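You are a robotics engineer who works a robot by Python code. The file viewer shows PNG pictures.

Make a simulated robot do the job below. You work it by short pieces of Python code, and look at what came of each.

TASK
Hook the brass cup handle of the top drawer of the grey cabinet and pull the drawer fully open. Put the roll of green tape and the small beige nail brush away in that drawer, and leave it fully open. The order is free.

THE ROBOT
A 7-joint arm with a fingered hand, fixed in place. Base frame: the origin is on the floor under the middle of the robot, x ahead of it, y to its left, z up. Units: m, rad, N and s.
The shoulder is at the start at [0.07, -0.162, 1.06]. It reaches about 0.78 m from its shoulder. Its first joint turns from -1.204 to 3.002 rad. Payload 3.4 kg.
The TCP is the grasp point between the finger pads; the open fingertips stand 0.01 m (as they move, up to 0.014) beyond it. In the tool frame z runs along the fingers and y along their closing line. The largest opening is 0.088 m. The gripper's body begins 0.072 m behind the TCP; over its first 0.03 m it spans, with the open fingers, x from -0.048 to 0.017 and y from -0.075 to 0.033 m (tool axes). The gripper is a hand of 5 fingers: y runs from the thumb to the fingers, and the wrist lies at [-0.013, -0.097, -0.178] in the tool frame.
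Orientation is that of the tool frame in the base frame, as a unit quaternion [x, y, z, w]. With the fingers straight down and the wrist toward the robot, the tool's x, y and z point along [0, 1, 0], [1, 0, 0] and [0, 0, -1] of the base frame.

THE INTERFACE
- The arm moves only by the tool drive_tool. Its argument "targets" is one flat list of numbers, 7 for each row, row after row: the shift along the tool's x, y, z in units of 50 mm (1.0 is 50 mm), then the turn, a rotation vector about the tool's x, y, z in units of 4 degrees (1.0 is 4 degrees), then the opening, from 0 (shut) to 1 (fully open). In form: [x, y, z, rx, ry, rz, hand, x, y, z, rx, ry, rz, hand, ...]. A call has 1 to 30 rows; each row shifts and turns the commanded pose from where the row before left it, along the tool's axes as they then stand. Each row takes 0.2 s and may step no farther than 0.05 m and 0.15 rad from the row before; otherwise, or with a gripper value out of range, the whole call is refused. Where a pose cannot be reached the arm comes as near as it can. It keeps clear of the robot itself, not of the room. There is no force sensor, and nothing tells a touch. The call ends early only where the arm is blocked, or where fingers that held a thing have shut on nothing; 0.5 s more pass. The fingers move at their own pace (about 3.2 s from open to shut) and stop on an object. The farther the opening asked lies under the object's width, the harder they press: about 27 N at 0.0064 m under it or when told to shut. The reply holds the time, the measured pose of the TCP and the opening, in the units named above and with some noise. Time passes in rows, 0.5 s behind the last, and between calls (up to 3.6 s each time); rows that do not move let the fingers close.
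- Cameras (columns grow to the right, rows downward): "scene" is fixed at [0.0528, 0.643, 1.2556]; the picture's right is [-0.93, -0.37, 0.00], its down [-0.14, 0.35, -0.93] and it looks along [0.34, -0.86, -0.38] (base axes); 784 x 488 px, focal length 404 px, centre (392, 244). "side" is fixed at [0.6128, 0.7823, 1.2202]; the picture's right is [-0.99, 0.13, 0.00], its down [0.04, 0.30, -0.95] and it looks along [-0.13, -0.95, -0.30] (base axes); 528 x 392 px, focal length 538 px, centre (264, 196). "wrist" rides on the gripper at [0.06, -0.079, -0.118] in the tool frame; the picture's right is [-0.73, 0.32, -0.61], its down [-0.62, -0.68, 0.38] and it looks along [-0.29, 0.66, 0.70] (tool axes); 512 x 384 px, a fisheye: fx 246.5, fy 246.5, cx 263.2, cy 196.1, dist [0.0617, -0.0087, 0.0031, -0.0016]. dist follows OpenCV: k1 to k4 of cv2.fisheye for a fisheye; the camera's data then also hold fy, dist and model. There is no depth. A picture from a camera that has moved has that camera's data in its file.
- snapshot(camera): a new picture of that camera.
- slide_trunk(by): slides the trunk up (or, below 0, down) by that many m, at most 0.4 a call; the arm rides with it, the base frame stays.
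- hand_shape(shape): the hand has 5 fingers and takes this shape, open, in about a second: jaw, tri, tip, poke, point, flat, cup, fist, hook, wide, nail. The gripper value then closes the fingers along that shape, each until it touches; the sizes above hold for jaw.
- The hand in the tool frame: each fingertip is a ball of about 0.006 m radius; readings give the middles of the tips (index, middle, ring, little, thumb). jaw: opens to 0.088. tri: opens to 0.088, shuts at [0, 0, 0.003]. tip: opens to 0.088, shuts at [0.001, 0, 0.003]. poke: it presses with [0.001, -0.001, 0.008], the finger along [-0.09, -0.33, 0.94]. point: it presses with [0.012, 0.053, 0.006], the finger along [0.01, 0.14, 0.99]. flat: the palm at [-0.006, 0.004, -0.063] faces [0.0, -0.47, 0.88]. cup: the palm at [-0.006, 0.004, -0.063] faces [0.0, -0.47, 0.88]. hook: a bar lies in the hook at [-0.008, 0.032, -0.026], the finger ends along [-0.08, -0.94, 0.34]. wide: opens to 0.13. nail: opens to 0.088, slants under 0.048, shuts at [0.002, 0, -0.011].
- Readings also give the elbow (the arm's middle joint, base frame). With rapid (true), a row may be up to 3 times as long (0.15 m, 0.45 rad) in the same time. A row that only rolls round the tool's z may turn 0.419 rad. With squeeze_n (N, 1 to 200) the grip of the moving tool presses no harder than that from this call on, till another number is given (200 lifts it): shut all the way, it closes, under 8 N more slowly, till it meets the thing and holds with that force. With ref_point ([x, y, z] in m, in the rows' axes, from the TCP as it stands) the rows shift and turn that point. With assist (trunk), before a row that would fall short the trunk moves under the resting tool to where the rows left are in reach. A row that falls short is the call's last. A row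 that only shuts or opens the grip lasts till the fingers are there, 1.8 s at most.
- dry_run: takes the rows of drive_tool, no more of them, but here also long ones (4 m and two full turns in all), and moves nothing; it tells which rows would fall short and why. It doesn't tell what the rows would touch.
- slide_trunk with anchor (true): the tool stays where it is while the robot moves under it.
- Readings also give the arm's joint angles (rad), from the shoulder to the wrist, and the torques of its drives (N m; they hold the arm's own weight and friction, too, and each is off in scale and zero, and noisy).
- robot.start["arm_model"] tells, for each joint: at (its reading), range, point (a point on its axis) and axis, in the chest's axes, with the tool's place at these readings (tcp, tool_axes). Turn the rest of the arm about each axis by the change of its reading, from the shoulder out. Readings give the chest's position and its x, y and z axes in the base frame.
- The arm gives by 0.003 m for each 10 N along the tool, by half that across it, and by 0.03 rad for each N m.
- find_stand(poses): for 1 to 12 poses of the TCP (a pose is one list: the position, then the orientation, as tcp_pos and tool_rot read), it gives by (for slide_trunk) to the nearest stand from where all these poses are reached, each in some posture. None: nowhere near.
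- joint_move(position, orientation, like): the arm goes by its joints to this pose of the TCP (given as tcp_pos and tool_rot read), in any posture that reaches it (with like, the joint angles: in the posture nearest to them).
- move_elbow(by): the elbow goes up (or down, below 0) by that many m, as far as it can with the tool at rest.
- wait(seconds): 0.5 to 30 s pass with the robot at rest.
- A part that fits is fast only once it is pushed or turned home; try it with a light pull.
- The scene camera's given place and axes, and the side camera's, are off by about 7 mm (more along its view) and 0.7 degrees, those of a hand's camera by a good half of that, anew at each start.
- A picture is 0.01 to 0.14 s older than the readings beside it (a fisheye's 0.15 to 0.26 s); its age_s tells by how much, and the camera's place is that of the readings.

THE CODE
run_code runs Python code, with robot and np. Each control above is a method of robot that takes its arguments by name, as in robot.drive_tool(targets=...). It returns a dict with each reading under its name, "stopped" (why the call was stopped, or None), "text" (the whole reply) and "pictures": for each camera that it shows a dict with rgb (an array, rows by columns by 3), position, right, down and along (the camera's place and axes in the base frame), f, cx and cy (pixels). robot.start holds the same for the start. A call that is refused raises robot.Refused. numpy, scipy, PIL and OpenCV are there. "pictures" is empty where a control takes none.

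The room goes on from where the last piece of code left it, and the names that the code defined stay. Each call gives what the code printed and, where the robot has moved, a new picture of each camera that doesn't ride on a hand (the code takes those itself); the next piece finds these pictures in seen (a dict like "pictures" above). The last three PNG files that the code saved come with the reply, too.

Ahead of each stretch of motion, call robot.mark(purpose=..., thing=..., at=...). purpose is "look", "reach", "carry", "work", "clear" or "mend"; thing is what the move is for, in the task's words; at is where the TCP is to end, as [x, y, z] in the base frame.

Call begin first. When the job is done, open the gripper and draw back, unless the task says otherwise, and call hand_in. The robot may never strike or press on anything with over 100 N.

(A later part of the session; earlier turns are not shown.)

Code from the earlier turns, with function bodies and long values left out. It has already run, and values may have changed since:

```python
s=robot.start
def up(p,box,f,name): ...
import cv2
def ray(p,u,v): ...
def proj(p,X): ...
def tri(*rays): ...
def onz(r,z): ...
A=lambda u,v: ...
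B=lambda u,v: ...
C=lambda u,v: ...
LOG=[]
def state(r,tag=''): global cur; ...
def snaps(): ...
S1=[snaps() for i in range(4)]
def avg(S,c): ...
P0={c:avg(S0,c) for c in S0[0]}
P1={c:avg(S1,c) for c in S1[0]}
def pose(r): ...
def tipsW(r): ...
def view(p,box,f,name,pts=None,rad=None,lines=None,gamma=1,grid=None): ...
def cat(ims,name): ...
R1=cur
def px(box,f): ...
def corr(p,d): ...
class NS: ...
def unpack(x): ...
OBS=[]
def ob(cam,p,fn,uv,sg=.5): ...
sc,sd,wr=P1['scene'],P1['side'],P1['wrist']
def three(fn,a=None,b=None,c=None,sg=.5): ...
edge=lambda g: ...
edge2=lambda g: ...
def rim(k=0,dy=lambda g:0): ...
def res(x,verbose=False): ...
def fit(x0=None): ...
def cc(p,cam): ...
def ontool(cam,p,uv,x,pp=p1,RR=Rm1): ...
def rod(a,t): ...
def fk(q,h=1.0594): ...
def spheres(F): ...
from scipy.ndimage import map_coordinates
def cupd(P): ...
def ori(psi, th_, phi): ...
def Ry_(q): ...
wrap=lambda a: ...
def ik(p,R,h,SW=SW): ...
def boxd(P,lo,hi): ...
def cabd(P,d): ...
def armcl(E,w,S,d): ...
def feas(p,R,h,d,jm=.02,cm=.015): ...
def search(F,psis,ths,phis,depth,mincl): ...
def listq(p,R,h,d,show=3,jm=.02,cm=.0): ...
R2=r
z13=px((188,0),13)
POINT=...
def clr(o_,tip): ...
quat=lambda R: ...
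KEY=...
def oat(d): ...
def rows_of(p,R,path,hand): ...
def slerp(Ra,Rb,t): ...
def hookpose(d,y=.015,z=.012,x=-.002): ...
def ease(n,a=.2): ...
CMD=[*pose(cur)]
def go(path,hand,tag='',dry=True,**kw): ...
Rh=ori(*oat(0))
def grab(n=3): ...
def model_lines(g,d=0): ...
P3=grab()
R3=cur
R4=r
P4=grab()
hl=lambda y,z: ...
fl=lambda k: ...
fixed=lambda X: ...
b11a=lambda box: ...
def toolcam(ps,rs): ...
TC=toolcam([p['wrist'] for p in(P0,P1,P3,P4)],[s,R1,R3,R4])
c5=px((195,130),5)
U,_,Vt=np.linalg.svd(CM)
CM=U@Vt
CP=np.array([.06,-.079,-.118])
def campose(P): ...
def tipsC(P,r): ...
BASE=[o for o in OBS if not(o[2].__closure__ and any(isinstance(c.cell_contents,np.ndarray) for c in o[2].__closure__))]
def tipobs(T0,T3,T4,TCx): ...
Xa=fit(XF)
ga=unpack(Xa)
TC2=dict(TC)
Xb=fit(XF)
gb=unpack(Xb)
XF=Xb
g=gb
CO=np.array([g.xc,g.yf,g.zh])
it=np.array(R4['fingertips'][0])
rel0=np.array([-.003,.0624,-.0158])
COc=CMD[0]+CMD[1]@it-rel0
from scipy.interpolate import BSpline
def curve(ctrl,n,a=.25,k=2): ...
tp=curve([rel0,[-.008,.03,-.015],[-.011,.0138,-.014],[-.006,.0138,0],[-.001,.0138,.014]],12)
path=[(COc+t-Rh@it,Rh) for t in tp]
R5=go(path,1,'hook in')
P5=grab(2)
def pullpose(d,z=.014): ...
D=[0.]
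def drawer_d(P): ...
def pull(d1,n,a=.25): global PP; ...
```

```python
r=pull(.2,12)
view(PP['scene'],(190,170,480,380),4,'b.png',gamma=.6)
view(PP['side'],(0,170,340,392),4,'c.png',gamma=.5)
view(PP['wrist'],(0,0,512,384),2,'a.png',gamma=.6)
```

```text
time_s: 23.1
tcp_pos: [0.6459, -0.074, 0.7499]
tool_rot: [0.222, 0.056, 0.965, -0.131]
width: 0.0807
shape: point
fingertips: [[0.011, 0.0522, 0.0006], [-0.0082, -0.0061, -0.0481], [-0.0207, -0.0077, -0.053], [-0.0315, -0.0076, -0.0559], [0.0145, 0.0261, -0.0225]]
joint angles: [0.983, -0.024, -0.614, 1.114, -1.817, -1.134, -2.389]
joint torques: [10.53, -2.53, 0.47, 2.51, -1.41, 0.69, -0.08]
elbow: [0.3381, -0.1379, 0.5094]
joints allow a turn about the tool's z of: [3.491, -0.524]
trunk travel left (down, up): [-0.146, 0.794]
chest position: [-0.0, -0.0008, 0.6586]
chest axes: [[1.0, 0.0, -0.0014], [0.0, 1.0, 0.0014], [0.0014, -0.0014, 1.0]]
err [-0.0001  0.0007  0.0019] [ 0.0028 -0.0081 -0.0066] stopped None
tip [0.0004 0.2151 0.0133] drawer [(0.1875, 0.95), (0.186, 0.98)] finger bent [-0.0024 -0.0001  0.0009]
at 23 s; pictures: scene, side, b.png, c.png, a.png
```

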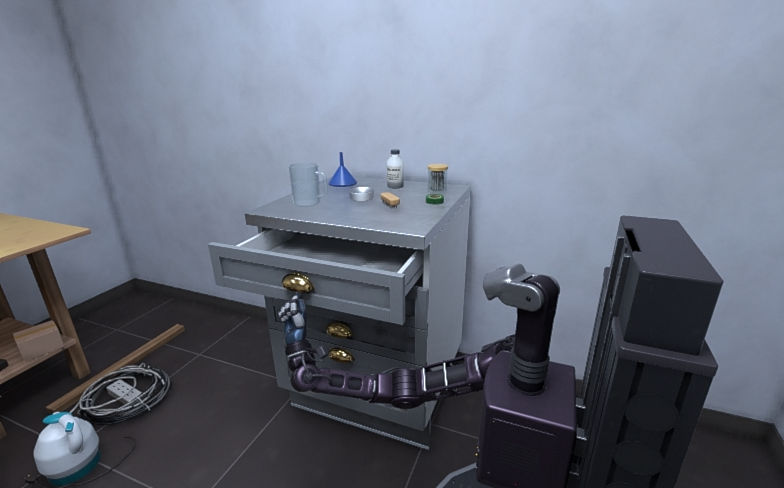

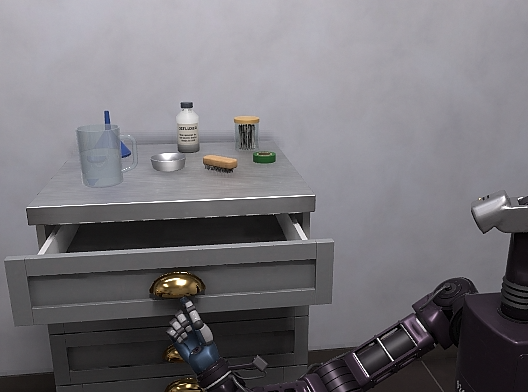

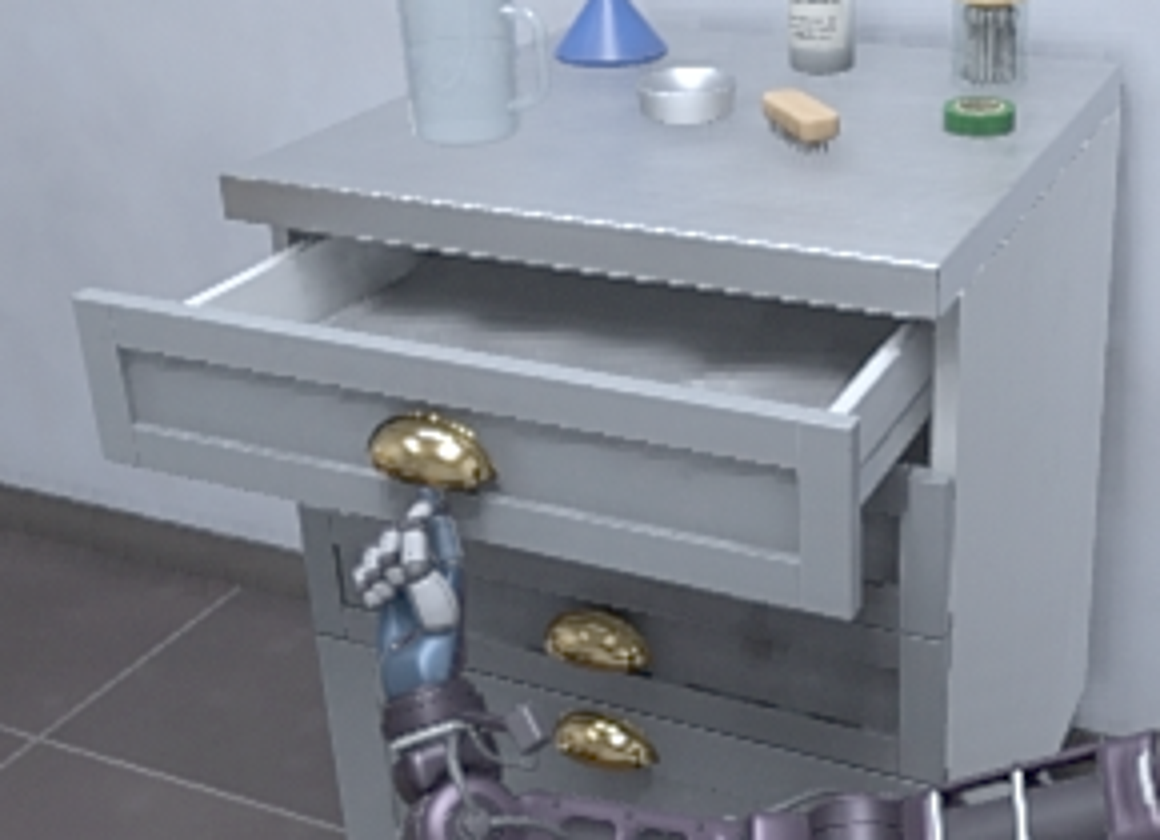

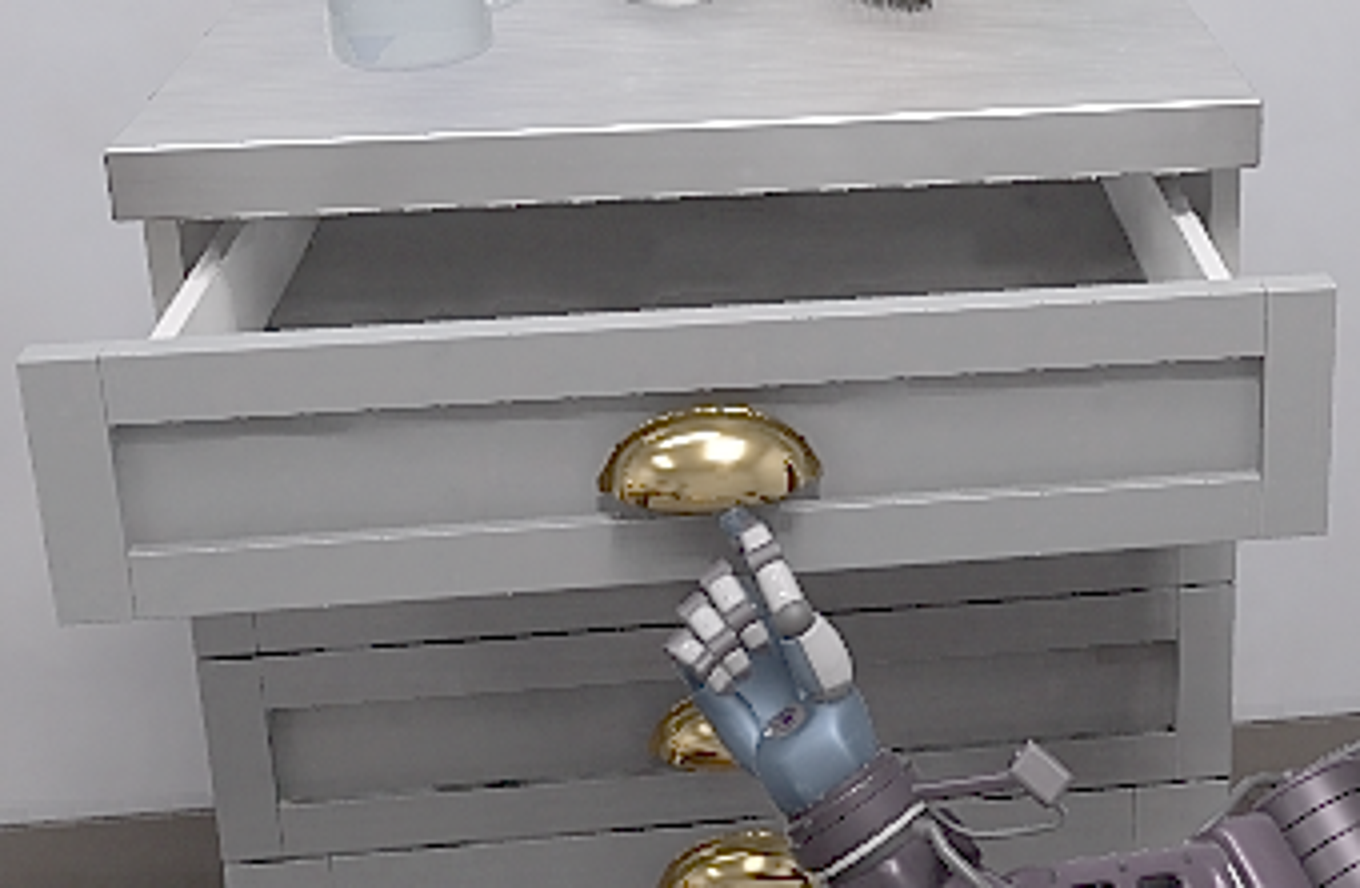

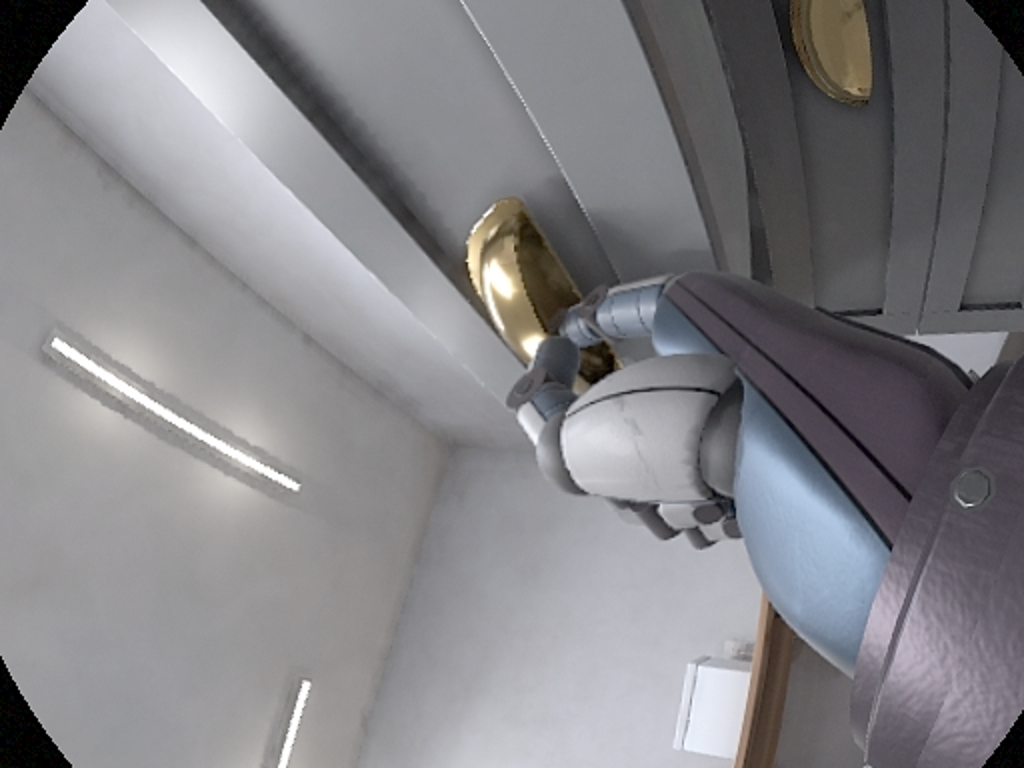

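```python
def force_y(r):
    q=np.array(r['joint angles']);p,R,J=fk(q,r['chest position'][2]);tip=p+R@it
    w=J[5][0];mom=np.cross(R@np.array([0,.6,.8]),[0,0,-1.])
    gq=np.array([-J[i][1]@mom for i in(4,5)]);jy=np.array([np.cross(J[i][1],tip-w)[1] for i in(4,5)])
    return np.array(r['joint torques'])[4:6],gq,jy
fr=[force_y(x) for x in(s,R1,R2,R3,R4,R5)]
MG=sum(t@gq for t,gq,_ in fr)/sum(gq@gq for _,gq,_ in fr);print(MG,[(t-MG*gq).round(2) for t,gq,_ in fr])
def Fy(r):
    t,gq,jy=force_y(r);return float((t-MG*gq)@jy/(jy@jy))
print('now',Fy(cur))
import io,contextlib
def stroke(step=.02,n=2):
    with contextlib.redirect_stdout(io.StringIO()) as f:
        r=go([pullpose(D[0]+step*(i+1)/n) for i in range(n)],1,'pull')
    if r is None: print(f.getvalue());return None
    D[0]+=step
    print('%.3f'%D[0],'t',r['time_s'],'F %.1f'%Fy(r),'lag',(pose(r)[0]-CMD[0]),'bent',np.array(r['fingertips'][0])-it,'q',r['joint angles'],'elbow',r['elbow'],r['stopped'])
    return r
while D[0]<.335:
    r=stroke()
    if r is None or r['stopped'] or Fy(r)>10 or Fy(r)<1.5 or r['fingertips'][0][1]>.056: break
PP=grab(1);print('tip',tipsC(PP,cur)[0]-CO,'drawer',drawer_d(PP))
view(PP['wrist'],(180,60,400,260),4,'a.png',gamma=.6)
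```

```text
1.1403059460269005 [array([-0.02,  0.01]), array([-0.04, -0.  ]), array([0.01, 0.01]), array([0.01, 0.11]), array([0.03, 0.09]), array([-0.06, -0.02])]
now 4.54636674838312
0.220 t 24.0 F 3.2 lag [0.0003 0.0003 0.0005] bent [-0.0008 -0.0015  0.0004] q [1.005, -0.038, -0.684, 1.096, -1.761, -1.175, -2.407] elbow [0.3409, -0.1292, 0.5131] None
0.240 t 24.9 F 4.5 lag [-0.0002  0.0017  0.0024] bent [-0.0028  0.0007  0.0004] q [1.038, -0.056, -0.759, 1.066, -1.7, -1.225, -2.419] elbow [0.3437, -0.1272, 0.5236] None
0.260 t 25.8 F 3.1 lag [-0.0016  0.0022  0.0003] bent [-0.0028  0.0007  0.0004] q [1.075, -0.08, -0.831, 1.025, -1.648, -1.272, -2.412] elbow [0.3506, -0.1176, 0.5302] None
0.280 t 26.7 F 2.9 lag [0.0008 0.0013 0.0017] bent [-0.0027 -0.0013  0.0014] q [1.117, -0.103, -0.915, 0.977, -1.578, -1.325, -2.402] elbow [0.3502, -0.1097, 0.5413] None
0.300 t 27.6 F 3.3 lag [-0.0004  0.0013  0.0023] bent [-0.0016 -0.0006  0.0005] q [1.141, -0.127, -0.972, 0.967, -1.513, -1.346, -2.391] elbow [0.3538, -0.0985, 0.5466] None
0.320 t 28.6 F 4.3 lag [-0.0005  0.0024  0.0013] bent [-0.0034  0.0001  0.0009] q [1.175, -0.157, -1.037, 0.941, -1.44, -1.374, -2.367] elbow [0.3551, -0.0879, 0.5575] None
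0.340 t 29.3 F 2.9 lag [-0.      0.0001  0.0025] bent [-0.0005 -0.0003  0.0007] q [1.206, -0.187, -1.096, 0.916, -1.372, -1.393, -2.335] elbow [0.3552, -0.0791, 0.5659] None
tip [-0.0007  0.3544  0.0142] drawer [(0.328, 0.97), (0.3275, 0.98)]
at 29 s; pictures: scene, side, a.png
```

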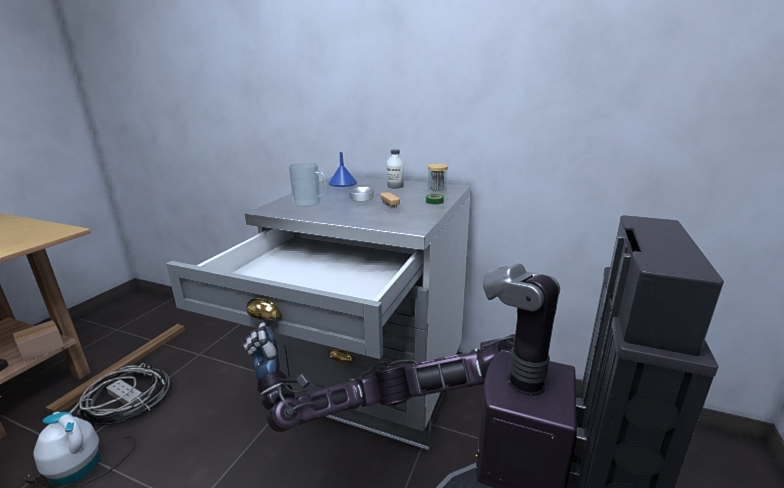

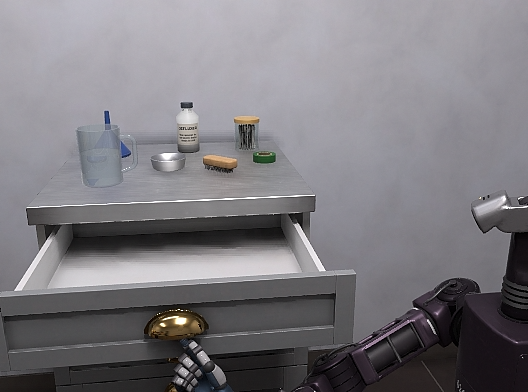

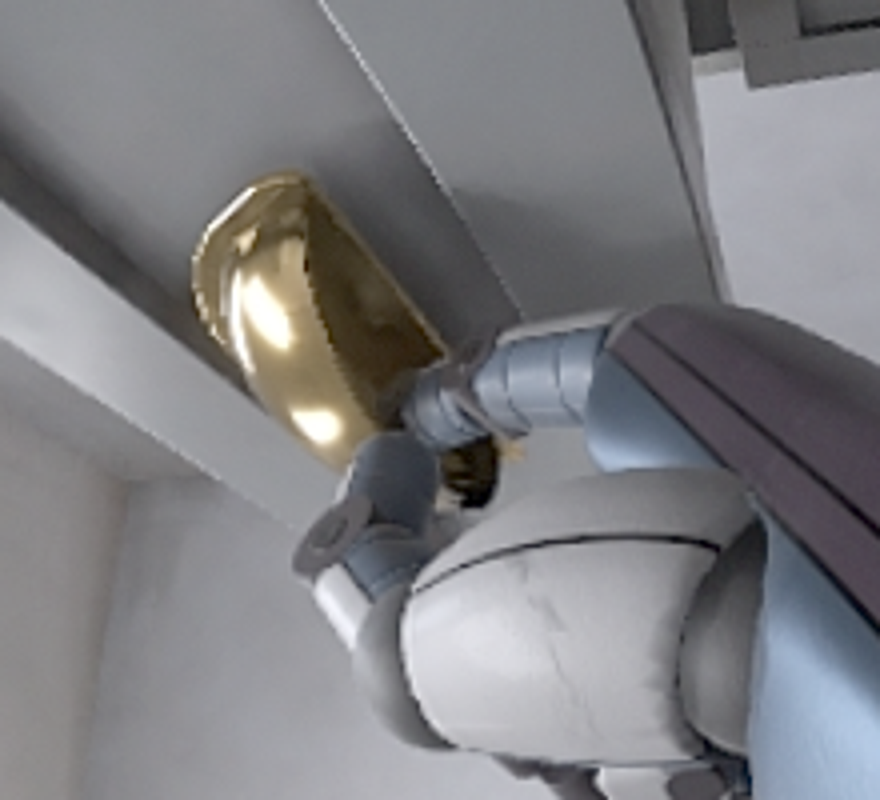

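```python
view(PP['side'],(0,190,370,392),4,'b.png',gamma=.5)
view(PP['scene'],(160,200,480,440),4,'c.png',gamma=.7)
POINT['i'][3]=(.012,.0523,0);POINT['t'][3]=(.0145,.0261,-.0225);HP,HR,HN=spheres(POINT)
for d in np.arange(.34,.47,.02):
    p,R=pullpose(d);print(round(d,2),np.round(oat(d)),clr(oat(d),[0,.0215,.014]),clr(oat(d),[0,.0215,.012]));listq(p,R,.659,d,show=2)
```

```text
0.34 [30. 88. 28.] {'i': -4.7, 'm': 21.5, 't': 9.0} {'i': -4.1, 'm': 22.8, 't': 9.6}
   wrist [0.5213 0.1176 0.5921] n 16 of 16
      [ 1.01 -0.35 -0.58  0.93 -1.92 -1.09 -2.32] E [ 0.324 -0.043  0.526] mg 0.05 cl 0.095
      [ 1.2  -0.18 -1.09  0.93 -1.38 -1.38 -2.35] E [ 0.354 -0.083  0.561] mg 0.03 cl 0.068
      [ 1.01 -0.35 -0.58  0.93  1.22  1.09  0.82] E [ 0.324 -0.043  0.526] mg 0.05 cl 0.095
      [ 1.2  -0.18 -1.09  0.93  1.77  1.38  0.79] E [ 0.354 -0.083  0.561] mg 0.03 cl 0.068
0.36 [36. 86. 26.] {'i': -4.8, 'm': 21.4, 't': 7.8} {'i': -4.2, 'm': 22.6, 't': 8.4}
   wrist [0.5133 0.1309 0.5943] n 16 of 16
      [ 1.02 -0.36 -0.65  0.93 -1.85 -1.1  -2.27] E [ 0.325 -0.04   0.53 ] mg 0.05 cl 0.088
      [ 1.22 -0.2  -1.15  0.93 -1.31 -1.39 -2.28] E [ 0.355 -0.077  0.568] mg 0.02 cl 0.062
      [ 1.02 -0.36 -0.65  0.93  1.3   1.1   0.87] E [ 0.325 -0.04   0.53 ] mg 0.05 cl 0.088
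      [ 1.22 -0.2  -1.15  0.93  1.83  1.39  0.87] E [ 0.355 -0.077  0.568] mg 0.02 cl 0.062
0.38 [42. 85. 25.] {'i': -4.9, 'm': 21.1, 't': 6.5} {'i': -4.3, 'm': 22.3, 't': 7.1}
   wrist [0.5053 0.1434 0.5969] n 16 of 16
      [ 1.04 -0.36 -0.71  0.93 -1.77 -1.1  -2.22] E [ 0.326 -0.038  0.534] mg 0.04 cl 0.081
      [ 1.25 -0.22 -1.21  0.93 -1.24 -1.39 -2.2 ] E [ 0.355 -0.071  0.575] mg 0.02 cl 0.056
      [ 1.04 -0.36 -0.71  0.93  1.37  1.1   0.92] E [ 0.326 -0.038  0.534] mg 0.04 cl 0.081
      [ 1.25 -0.22 -1.21  0.93  1.91  1.39  0.94] E [ 0.355 -0.071  0.575] mg 0.02 cl 0.056
0.4 [48. 84. 23.] {'i': -5.0, 'm': 20.7, 't': 5.1} {'i': -4.4, 'm': 21.8, 't': 5.7}
   wrist [0.4974 0.1551 0.5997] n 16 of 16
      [ 1.06 -0.36 -0.78  0.93 -1.69 -1.11 -2.17] E [ 0.327 -0.035  0.539] mg 0.04 cl 0.075
      [ 1.28 -0.24 -1.27  0.93 -1.16 -1.39 -2.12] E [ 0.355 -0.065  0.583] mg 0.02 cl 0.049
      [ 1.06 -0.36 -0.78  0.93  1.45  1.11  0.97] E [ 0.327 -0.035  0.539] mg 0.04 cl 0.075
      [ 1.28 -0.24 -1.27  0.93  1.98  1.39  1.02] E [ 0.355 -0.065  0.583] mg 0.02 cl 0.049
0.42 [54. 82. 22.] {'i': -5.1, 'm': 20.1, 't': 3.5} {'i': -4.5, 'm': 21.2, 't': 4.1}
   wrist [0.4896 0.1659 0.6029] n 16 of 16
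      [ 1.09 -0.37 -0.85  0.93 -1.61 -1.11 -2.11] E [ 0.328 -0.033  0.544] mg 0.03 cl 0.067
      [ 1.32 -0.25 -1.33  0.93 -1.09 -1.39 -2.04] E [ 0.355 -0.06   0.591] mg 0.02 cl 0.042
      [ 1.09 -0.37 -0.85  0.93  1.54  1.11  1.03] E [ 0.328 -0.033  0.544] mg 0.03 cl 0.067
      [ 1.32 -0.25 -1.33  0.93  2.05  1.39  1.1 ] E [ 0.355 -0.06   0.591] mg 0.02 cl 0.042
0.44 [60. 81. 20.] {'i': -5.1, 'm': 19.3, 't': 1.7} {'i': -4.6, 'm': 20.4, 't': 2.4}
   wrist [0.483  0.1746 0.6049] n 16 of 16
      [ 1.11 -0.37 -0.91  0.93 -1.53 -1.1  -2.05] E [ 0.33  -0.031  0.55 ] mg 0.03 cl 0.061
      [ 1.35 -0.27 -1.4   0.93 -1.02 -1.38 -1.96] E [ 0.355 -0.055  0.599] mg 0.04 cl 0.036
      [ 1.11 -0.37 -0.91  0.93  1.61  1.1   1.1 ] E [ 0.33  -0.031  0.55 ] mg 0.03 cl 0.061
      [ 1.35 -0.27 -1.4   0.93  2.12  1.38  1.19] E [ 0.355 -0.055  0.599] mg 0.04 cl 0.036
0.46 [66. 80. 19.] {'i': -5.2, 'm': 18.4, 't': -0.3} {'i': -4.6, 'm': 19.4, 't': 0.5}
   wrist [0.477  0.1825 0.6071] n 16 of 16
      [ 1.14 -0.37 -0.97  0.92 -1.46 -1.09 -1.97] E [ 0.332 -0.03   0.556] mg 0.03 cl 0.055
      [ 1.38 -0.28 -1.46  0.92 -0.96 -1.36 -1.86] E [ 0.355 -0.05   0.608] mg 0.05 cl 0.028
      [ 1.14 -0.37 -0.97  0.92  1.68  1.09  1.17] E [ 0.332 -0.03   0.556] mg 0.03 cl 0.055
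      [ 1.38 -0.28 -1.46  0.92  2.19  1.36  1.28] E [ 0.355 -0.05   0.608] mg 0.05 cl 0.028
at 29 s; pictures: b.png, c.png
```

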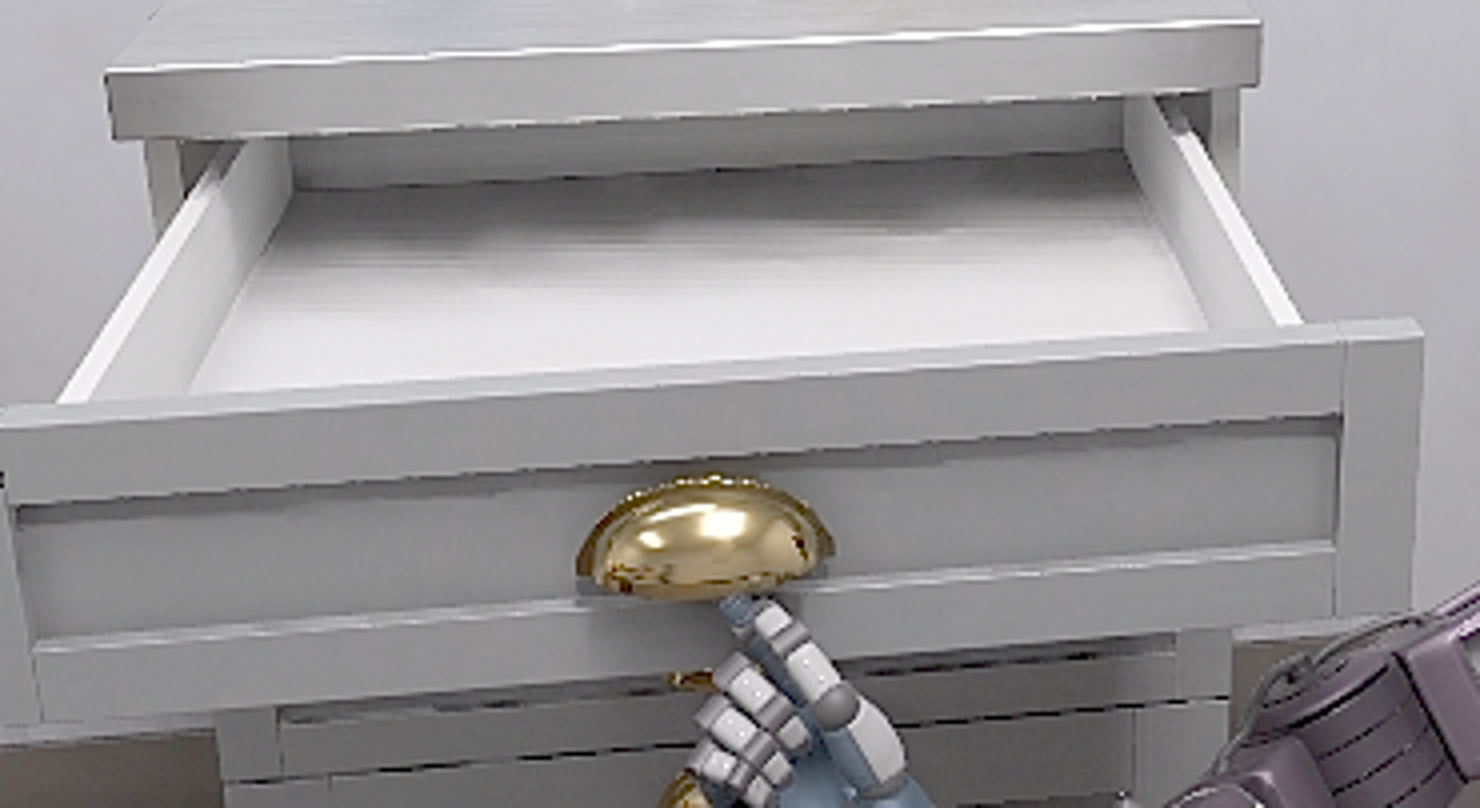

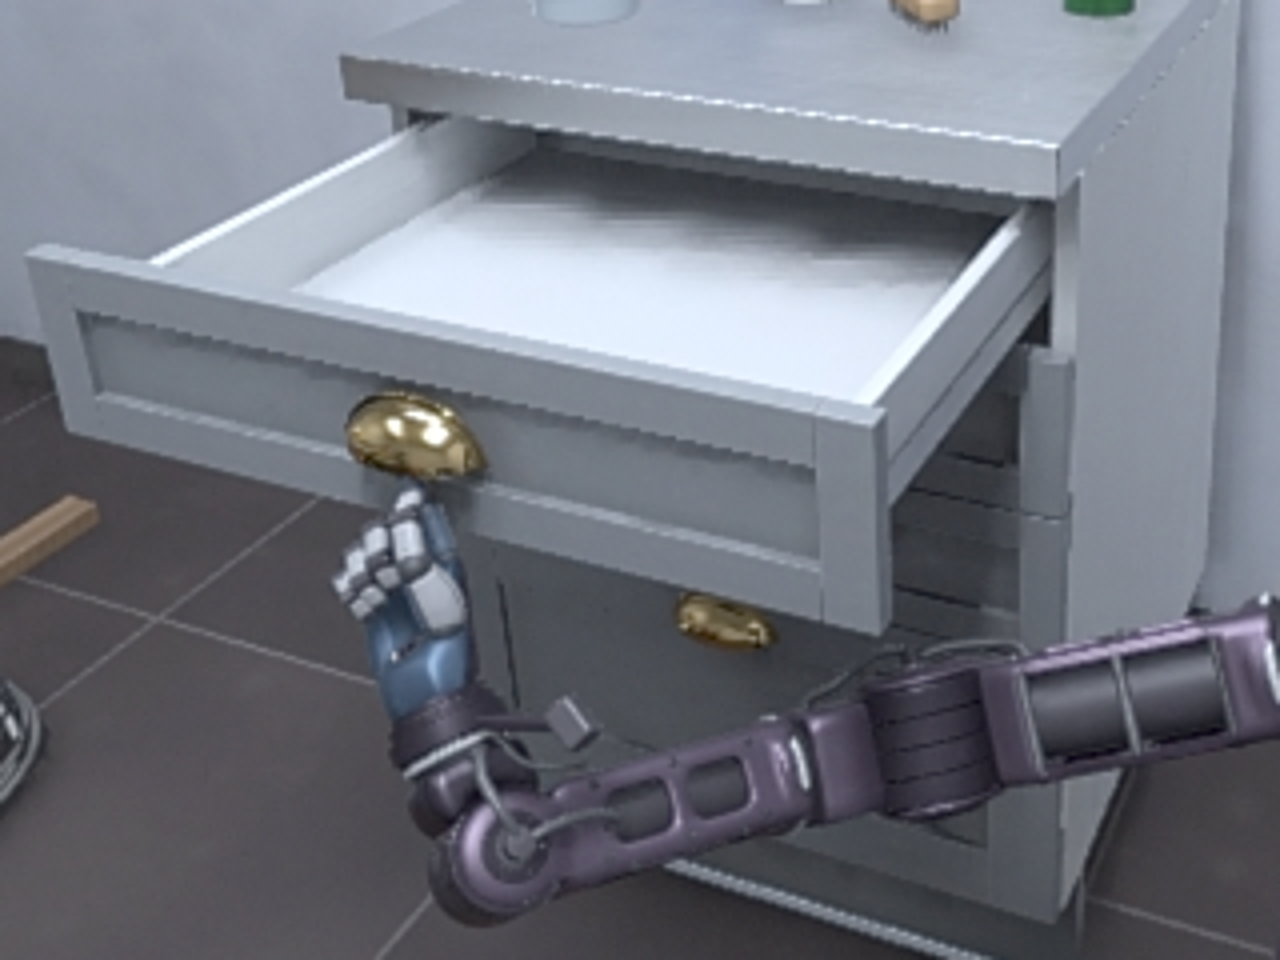

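```python
scC,sdC=cc(PP['scene'],'scene'),cc(PP['side'],'side')
print('back corner',tri(ray(scC,*px((160,200),4)(535,148)),ray(sdC,*px((0,190),4)(295,191))))
for d in(.38,.42,.44,.46):
    p,R=pullpose(d);print(d,'camera clearance',cabd(p+R@CP,d-.007))
while D[0]<.415:
    r=stroke()
    if r is None or r['stopped'] or Fy(r)>10 or Fy(r)<1.0 or r['fingertips'][0][1]>.056: break
PP=grab(1);print('tip',tipsC(PP,cur)[0]-CO,'drawer',drawer_d(PP))
view(PP['wrist'],(180,60,400,260),4,'a.png',gamma=.6)
```

```text
back corner (array([ 0.9063, -0.4861,  0.73  ]), [0.0002, 0.0002])
0.38 camera clearance 0.06642243517891844
0.42 camera clearance 0.041059258004413485
0.44 camera clearance 0.027329214122928852
0.46 camera clearance 0.014127697505071521
0.360 t 30.1 F 2.6 lag [0.0006 0.0019 0.0017] bent [-0.0024  0.      0.0007] q [1.236, -0.206, -1.161, 0.915, -1.302, -1.4, -2.267] elbow [0.3529, -0.0752, 0.571] None
0.380 t 31.0 F 2.9 lag [-0.0002  0.0009  0.0025] bent [-0.0028  0.0007 -0.0003] q [1.264, -0.223, -1.22, 0.915, -1.23, -1.403, -2.192] elbow [0.354, -0.067, 0.583] None
0.400 t 31.9 F 2.5 lag [0.0009 0.0016 0.002 ] bent [-0.0014  0.      0.0006] q [1.292, -0.243, -1.279, 0.909, -1.162, -1.401, -2.117] elbow [0.3555, -0.059, 0.586] None
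0.420 t 32.9 F 3.5 lag [-0.0005  0.0001  0.0013] bent [-0.0003  0.0025 -0.0012] q [1.29, -0.265, -1.278, 0.915, -1.154, -1.363, -2.054] elbow [0.3524, -0.0547, 0.5838] None
tip [0.0004 0.432  0.0114] drawer [(0.4065, 0.95), (0.405, 0.98)]
at 33 s; pictures: scene, side, a.png
```

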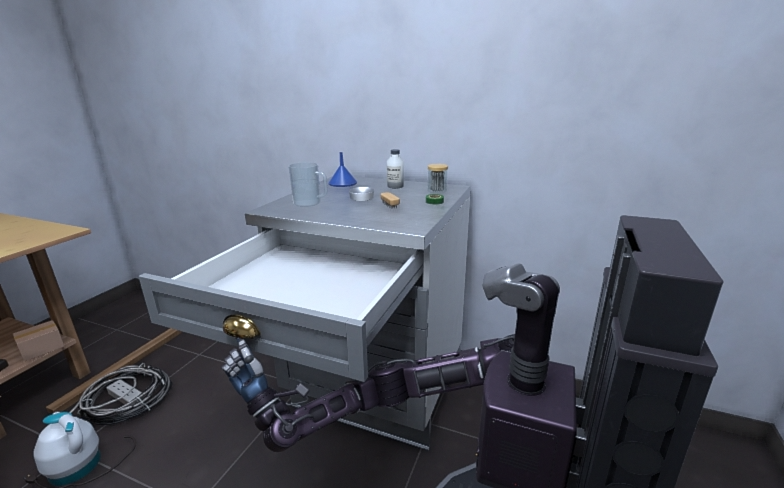

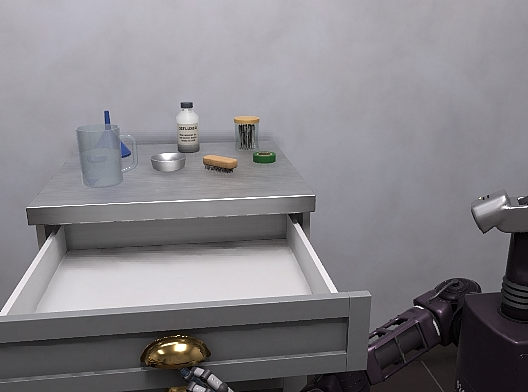

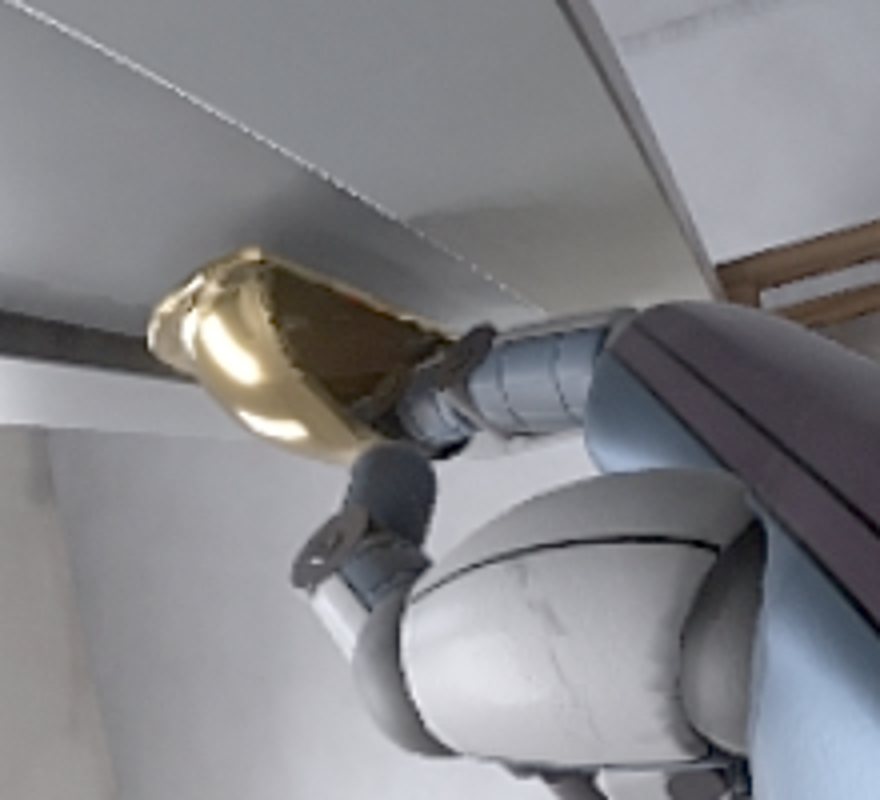

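```python
for t_,l in LOG[-5:]: print(l['fingertips'][0],l['fingertips'][4],l['joint torques'],l['width'])
def boxcup(P):
    return np.minimum.reduce([boxd(P,[-.046,.0275,-.001],[.046,.0305,.034]),boxd(P,[-.047,0,-.001],[-.044,.03,.034]),boxd(P,[.044,0,-.001],[.047,.03,.034]),boxd(P,[-.3,-.02,-.053],[.3,.002,.09])])
def clrb(o_,tip):
    R=ori(*o_);P=(HP-it)@R.T+tip;c=boxcup(P)-HR
    out={k:round(1000*float(c[HN==k].min()),1) for k in'imt'};out['cam']=round(1000*float(boxd(R@(CP-it)+tip,[-.3,-.5,-.053],[.3,0,.09])));return out
for d in(.38,.40,.42): print(d,clrb(oat(d),[0,.0215,.013]))
out=[]
for psi in range(30,76,4):
  for th_ in range(76,105,3):
    for phi in range(10,52,3):
      for z in(.008,.011):
        o_=(psi,th_,phi);c=clrb(o_,[0,.0215,z])
        if c['t']<0 or c['cam']<25 or c['i']<-1: continue
        R=ori(*o_);p=COc+[-.001,.0138,z]-R@it
        ds=[d for d in np.arange(.44,.56,.01) if feas(p+[0,d,0],R,.659,d,.03,.03)]
        if ds: out.append((max(ds),z,*o_,c['i'],c['t'],c['cam'],*(R@[.01,.14,.99])))
out=np.array(out)
for dm in np.unique(out[:,0]):
  for z in(.008,.011):
    k=out[(out[:,0]==dm)&(out[:,1]==z)];k=k[np.argsort(-k[:,6])[:3]]
    for x in k: print(x.round(3).tolist())
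```

```text
[0.0129, 0.052, 0.0004] [0.0145, 0.0261, -0.0225] [10.31, -3.35, 2.08, 1.44, -1.27, 0.53, -0.04] 0.0807
[0.011, 0.0523, 0.0004] [0.0145, 0.0261, -0.0225] [10.28, -3.14, 2.09, 1.26, -1.41, 0.43, 0.03] 0.0807
[0.0106, 0.053, -0.0006] [0.0158, 0.0266, -0.022] [10.03, -3.6, 2.44, 1.46, -1.51, 0.47, -0.08] 0.0807
[0.012, 0.0523, 0.0003] [0.0141, 0.0246, -0.0223] [10.68, -2.74, 2.89, 1.37, -1.58, 0.35, 0.0] 0.0002
[0.0131, 0.0548, -0.0015] [0.0141, 0.0246, -0.0223] [9.94, -3.78, 2.23, 1.7, -1.88, 0.52, -0.05] 0.0002
0.38 {'i': -0.4, 'm': 18.3, 't': 0.1, 'cam': 69}
0.4 {'i': -0.5, 'm': 17.5, 't': -1.7, 'cam': 56}
0.42 {'i': -0.6, 'm': 16.5, 't': -3.4, 'cam': 43}
[0.44, 0.008, 62.0, 103.0, 16.0, -0.8, 11.1, 65.0, 0.048, 0.274, 0.96]
[0.44, 0.008, 70.0, 100.0, 10.0, -0.9, 10.7, 68.0, 0.024, 0.165, 0.986]
[0.44, 0.008, 70.0, 103.0, 13.0, -0.9, 10.6, 69.0, -0.008, 0.231, 0.973]
[0.44, 0.011, 74.0, 103.0, 10.0, -0.9, 9.6, 70.0, -0.038, 0.181, 0.983]
[0.44, 0.011, 70.0, 103.0, 13.0, -0.9, 9.2, 66.0, -0.008, 0.231, 0.973]
[0.44, 0.011, 62.0, 103.0, 16.0, -0.8, 8.2, 62.0, 0.048, 0.274, 0.96]
[0.45, 0.008, 66.0, 103.0, 16.0, -0.8, 11.3, 65.0, 0.029, 0.277, 0.96]
[0.45, 0.008, 74.0, 100.0, 10.0, -0.9, 10.9, 68.0, 0.012, 0.167, 0.986]
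[0.45, 0.008, 70.0, 100.0, 13.0, -0.9, 10.8, 64.0, 0.042, 0.214, 0.976]
[0.45, 0.011, 66.0, 103.0, 16.0, -0.8, 8.7, 62.0, 0.029, 0.277, 0.96]
[0.45, 0.011, 74.0, 100.0, 10.0, -0.9, 8.3, 65.0, 0.012, 0.167, 0.986]
[0.45, 0.011, 70.0, 100.0, 13.0, -0.9, 7.9, 61.0, 0.042, 0.214, 0.976]
[0.46, 0.008, 62.0, 103.0, 19.0, -0.8, 11.0, 60.0, 0.072, 0.319, 0.945]
[0.46, 0.008, 58.0, 103.0, 22.0, -0.8, 10.3, 55.0, 0.12, 0.354, 0.927]
[0.46, 0.008, 70.0, 100.0, 16.0, -0.9, 9.9, 59.0, 0.059, 0.261, 0.963]
[0.46, 0.011, 74.0, 100.0, 13.0, -0.9, 8.6, 61.0, 0.027, 0.216, 0.976]
[0.46, 0.011, 66.0, 103.0, 19.0, -0.8, 8.4, 57.0, 0.049, 0.323, 0.945]
[0.46, 0.011, 62.0, 103.0, 19.0, -0.8, 8.1, 57.0, 0.072, 0.319, 0.945]
[0.47, 0.008, 66.0, 100.0, 19.0, -0.8, 10.2, 55.0, 0.097, 0.302, 0.948]
[0.47, 0.008, 74.0, 97.0, 13.0, -0.9, 10.0, 58.0, 0.077, 0.202, 0.976]
[0.47, 0.008, 62.0, 100.0, 22.0, -0.8, 9.5, 50.0, 0.141, 0.338, 0.93]
[0.47, 0.011, 66.0, 100.0, 19.0, -0.8, 7.4, 52.0, 0.097, 0.302, 0.948]
[0.47, 0.011, 74.0, 97.0, 13.0, -0.9, 7.2, 55.0, 0.077, 0.202, 0.976]
[0.47, 0.011, 70.0, 97.0, 16.0, -0.9, 6.7, 51.0, 0.108, 0.244, 0.964]
[0.48, 0.008, 74.0, 94.0, 16.0, -0.9, 8.7, 48.0, 0.141, 0.236, 0.961]
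[0.48, 0.008, 70.0, 97.0, 19.0, -0.8, 8.4, 49.0, 0.125, 0.291, 0.948]
[0.48, 0.008, 62.0, 97.0, 22.0, -0.8, 8.1, 45.0, 0.188, 0.314, 0.931]
[0.48, 0.011, 74.0, 97.0, 16.0, -0.9, 7.1, 51.0, 0.091, 0.251, 0.964]
[0.48, 0.011, 70.0, 97.0, 19.0, -0.8, 6.8, 46.0, 0.125, 0.291, 0.948]
[0.48, 0.011, 70.0, 100.0, 19.0, -0.9, 6.3, 52.0, 0.076, 0.308, 0.948]
[0.49, 0.008, 66.0, 97.0, 22.0, -0.8, 8.7, 45.0, 0.165, 0.326, 0.931]
[0.49, 0.008, 70.0, 94.0, 19.0, -0.8, 8.1, 44.0, 0.174, 0.272, 0.946]
[0.49, 0.008, 74.0, 91.0, 16.0, -0.9, 7.3, 41.0, 0.191, 0.22, 0.957]
[0.49, 0.011, 66.0, 97.0, 22.0, -0.8, 6.1, 42.0, 0.165, 0.326, 0.931]
[0.49, 0.011, 70.0, 94.0, 19.0, -0.8, 5.4, 41.0, 0.174, 0.272, 0.946]
[0.49, 0.011, 74.0, 91.0, 16.0, -0.9, 4.7, 38.0, 0.191, 0.22, 0.957]
[0.5, 0.008, 74.0, 91.0, 19.0, -0.9, 7.3, 37.0, 0.204, 0.268, 0.941]
[0.5, 0.008, 70.0, 94.0, 22.0, -0.8, 7.0, 39.0, 0.191, 0.318, 0.928]
[0.5, 0.008, 70.0, 91.0, 22.0, -0.8, 6.6, 33.0, 0.239, 0.299, 0.924]
[0.5, 0.011, 70.0, 94.0, 22.0, -0.8, 5.5, 36.0, 0.191, 0.318, 0.928]
[0.5, 0.011, 74.0, 94.0, 19.0, -0.9, 5.3, 41.0, 0.155, 0.284, 0.946]
[0.5, 0.011, 74.0, 91.0, 19.0, -0.9, 4.9, 34.0, 0.204, 0.268, 0.941]
[0.51, 0.008, 74.0, 88.0, 22.0, -0.9, 6.0, 26.0, 0.267, 0.298, 0.917]
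[0.51, 0.008, 74.0, 91.0, 22.0, -0.9, 4.2, 33.0, 0.218, 0.315, 0.924]
at 33 s; pictures: none, as the robot has not moved
```

```python
KEY[-1:]=[(.44,(58,87,22)),(.46,(63,90,21)),(.48,(68,91,21)),(.50,(73,91,21))]
for d in(.44,.46,.48,.5):
    R=ori(*oat(d));P=(HP-it)@R.T+[0,.0215,.012]
    print(d,clrb(oat(d),[0,.0215,.012]),'to front',(boxd(P,[-.3,-.02,-.053],[.3,.002,.09])-HR).min().round(4));listq(*pullpose(d),.659,d,show=2)
robot.mark(purpose='work',thing='top drawer of the grey cabinet',at=[float(x) for x in pullpose(.46)[0]])
while D[0]<.455:
    r=stroke(.02 if D[0]<.43 else .016)
    if r is None or r['stopped'] or Fy(r)>7 or Fy(r)<.8 or np.linalg.norm(np.array(r['fingertips'][0])-it)>.005: break
PP=grab(1);print('tip',tipsC(PP,cur)[0]-CO,'drawer',drawer_d(PP),cur['fingertips'],cur['joint torques'])
view(PP['wrist'],(180,60,400,260),4,'a.png',gamma=.6)
```

```text
0.44 {'i': -0.7, 'm': 16.6, 't': -0.6, 'cam': 30} to front 0.0094
   wrist [0.494  0.1625 0.5895] n 20 of 20
      [ 1.07 -0.36 -0.85  0.9  -1.73 -1.02 -1.97] E [ 0.327 -0.034  0.54 ] mg 0.04 cl 0.072
      [ 1.37 -0.24 -1.49  0.9  -1.05 -1.38 -1.9 ] E [ 0.358 -0.062  0.601] mg 0.04 cl 0.033
      [ 1.07 -0.36 -0.85  0.9   1.41  1.02  1.17] E [ 0.327 -0.034  0.54 ] mg 0.04 cl 0.072
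      [ 1.37 -0.24 -1.49  0.9   2.09  1.38  1.24] E [ 0.358 -0.062  0.601] mg 0.04 cl 0.033
0.46 {'i': -0.8, 'm': 16.2, 't': 1.1, 'cam': 29} to front 0.0058
   wrist [0.4983 0.1647 0.5813] n 22 of 22
      [ 1.1  -0.36 -0.91  0.83 -1.77 -1.01 -1.81] E [ 0.329 -0.034  0.547] mg 0.04 cl 0.074
      [ 1.42 -0.27 -1.63  0.83 -1.   -1.37 -1.74] E [ 0.358 -0.055  0.613] mg 0.04 cl 0.024
      [ 1.1  -0.36 -0.91  0.83  1.37  1.01  1.33] E [ 0.329 -0.034  0.547] mg 0.04 cl 0.074
      [ 1.42 -0.27 -1.63  0.83  2.14  1.37  1.4 ] E [ 0.358 -0.055  0.613] mg 0.04 cl 0.024
0.48 {'i': -0.8, 'm': 15.5, 't': 2.6, 'cam': 30} to front 0.0023
   wrist [0.4986 0.1694 0.5789] n 24 of 24
      [ 1.13 -0.37 -0.97  0.79 -1.76 -0.99 -1.7 ] E [ 0.331 -0.032  0.554] mg 0.04 cl 0.071
      [ 1.47 -0.3  -1.76  0.79 -0.91 -1.37 -1.61] E [ 0.356 -0.047  0.625] mg 0.04 cl 0.011
      [ 1.13 -0.37 -0.97  0.79  1.38  0.99  1.44] E [ 0.331 -0.032  0.554] mg 0.04 cl 0.071
      [ 1.47 -0.3  -1.76  0.79  2.23  1.37  1.53] E [ 0.356 -0.047  0.625] mg 0.04 cl 0.011
0.5 {'i': -0.9, 'm': 14.4, 't': 4.1, 'cam': 30} to front -0.0004
   wrist [0.4976 0.1762 0.5789] n 26 of 28
      [ 1.16 -0.38 -1.03  0.75 -1.73 -0.98 -1.61] E [ 0.332 -0.027  0.562] mg 0.02 cl 0.068
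      [ 1.53 -0.34 -1.9   0.75 -0.81 -1.36 -1.48] E [ 0.352 -0.035  0.636] mg 0.05 cl 0.000
      [ 1.16 -0.38 -1.03  0.75  1.41  0.98  1.53] E [ 0.332 -0.027  0.562] mg 0.02 cl 0.068
      [ 1.53 -0.34 -1.9   0.75  2.33  1.36  1.66] E [ 0.352 -0.035  0.636] mg 0.05 cl 0.000
0.440 t 33.9 F 6.0 lag [0.0008 0.0019 0.0024] bent [ 0.0001  0.004  -0.0017] q [1.297, -0.264, -1.332, 0.88, -1.21, -1.304, -1.939] elbow [0.3524, -0.0547, 0.5838] None
0.456 t 34.8 F 5.3 lag [0.0005 0.0001 0.0012] bent [ 0.0001  0.004  -0.0017] q [1.304, -0.283, -1.365, 0.826, -1.251, -1.272, -1.831] elbow [0.3505, -0.0475, 0.5908] None
tip [0.0017 0.4664 0.0121] drawer [(0.4385, 0.95), (0.4385, 0.98)] [[0.0135, 0.0563, -0.002], [-0.0082, -0.0061, -0.0481], [-0.0207, -0.0077, -0.053], [-0.0315, -0.0076, -0.0559], [0.0138, 0.0224, -0.0186]] [9.58, -4.07, 2.53, 1.21, -1.3, 0.84, 0.18]
at 35 s; pictures: scene, side, a.png
```

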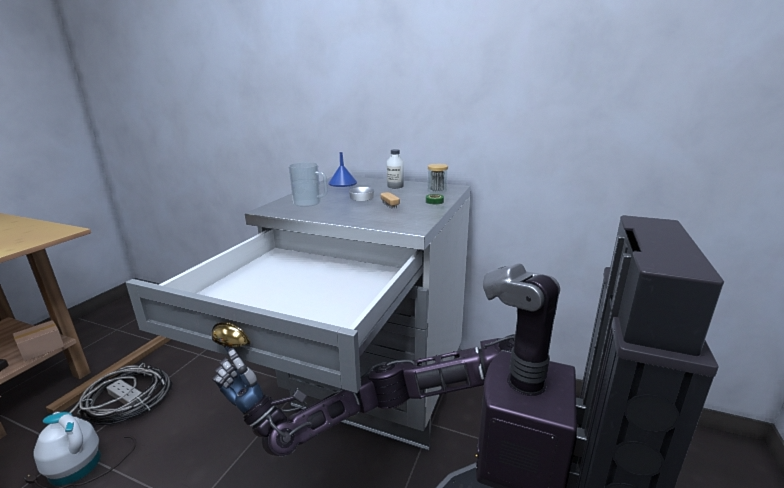

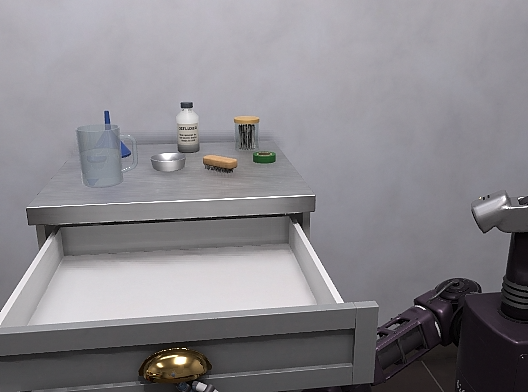

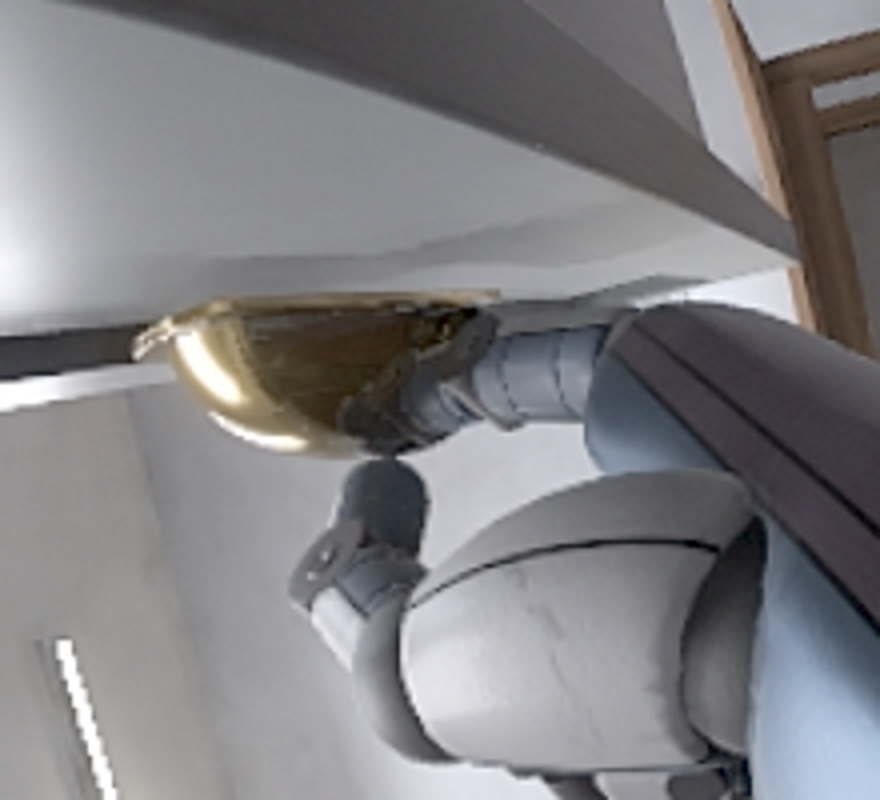

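```python
def front_shift(Pa,Pb,da):
    out=[]
    for cam,xs in(('scene',(-.31,.31)),('side',(-.31,-.08))):
        xx,zz=np.meshgrid(np.arange(*xs,.002),np.arange(.73,.835,.002))
        smp=lambda P,d:map_coordinates(cv2.GaussianBlur(P[cam]['rgb'].astype(float).mean(2),(0,0),.8),proj(cc(P[cam],cam),g.W(np.stack([xx.ravel(),0*xx.ravel()+d,zz.ravel()],1)))[:,::-1].T,order=1,mode='nearest')
        a=smp(Pa,da);ds=np.arange(-.04,.04,.0002)
        c=[np.corrcoef(a,smp(Pb,da+d))[0,1] for d in ds];out.append((round(float(ds[np.argmax(c)]),4),round(float(max(c)),3)))
    return out
PA=PP
r=stroke(.012)
PP=grab(1);print('tip',tipsC(PP,cur)[0]-CO,'moved',front_shift(PA,PP,.4435),cur['fingertips'],cur['joint torques'])
view(PP['wrist'],(180,60,400,260),4,'a.png',gamma=.6)
```

```text
0.468 t 35.7 F 24.0 lag [ 0.0025 -0.009   0.0019] bent [ 0.0005  0.0014 -0.0013] q [1.307, -0.288, -1.382, 0.796, -1.274, -1.26, -1.765] elbow [0.3492, -0.0493, 0.5887] None
tip [0.0001 0.4696 0.0123] moved [(0.0024, 0.996), (0.0024, 0.996)] [[0.0139, 0.0537, -0.0016], [-0.0082, -0.0061, -0.0481], [-0.0207, -0.0077, -0.053], [-0.0315, -0.0076, -0.0559], [0.0178, 0.0324, -0.0326]] [9.34, -10.89, -1.46, 3.5, -3.16, 4.66, -0.02]
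at 36 s; pictures: scene, side, a.png
```

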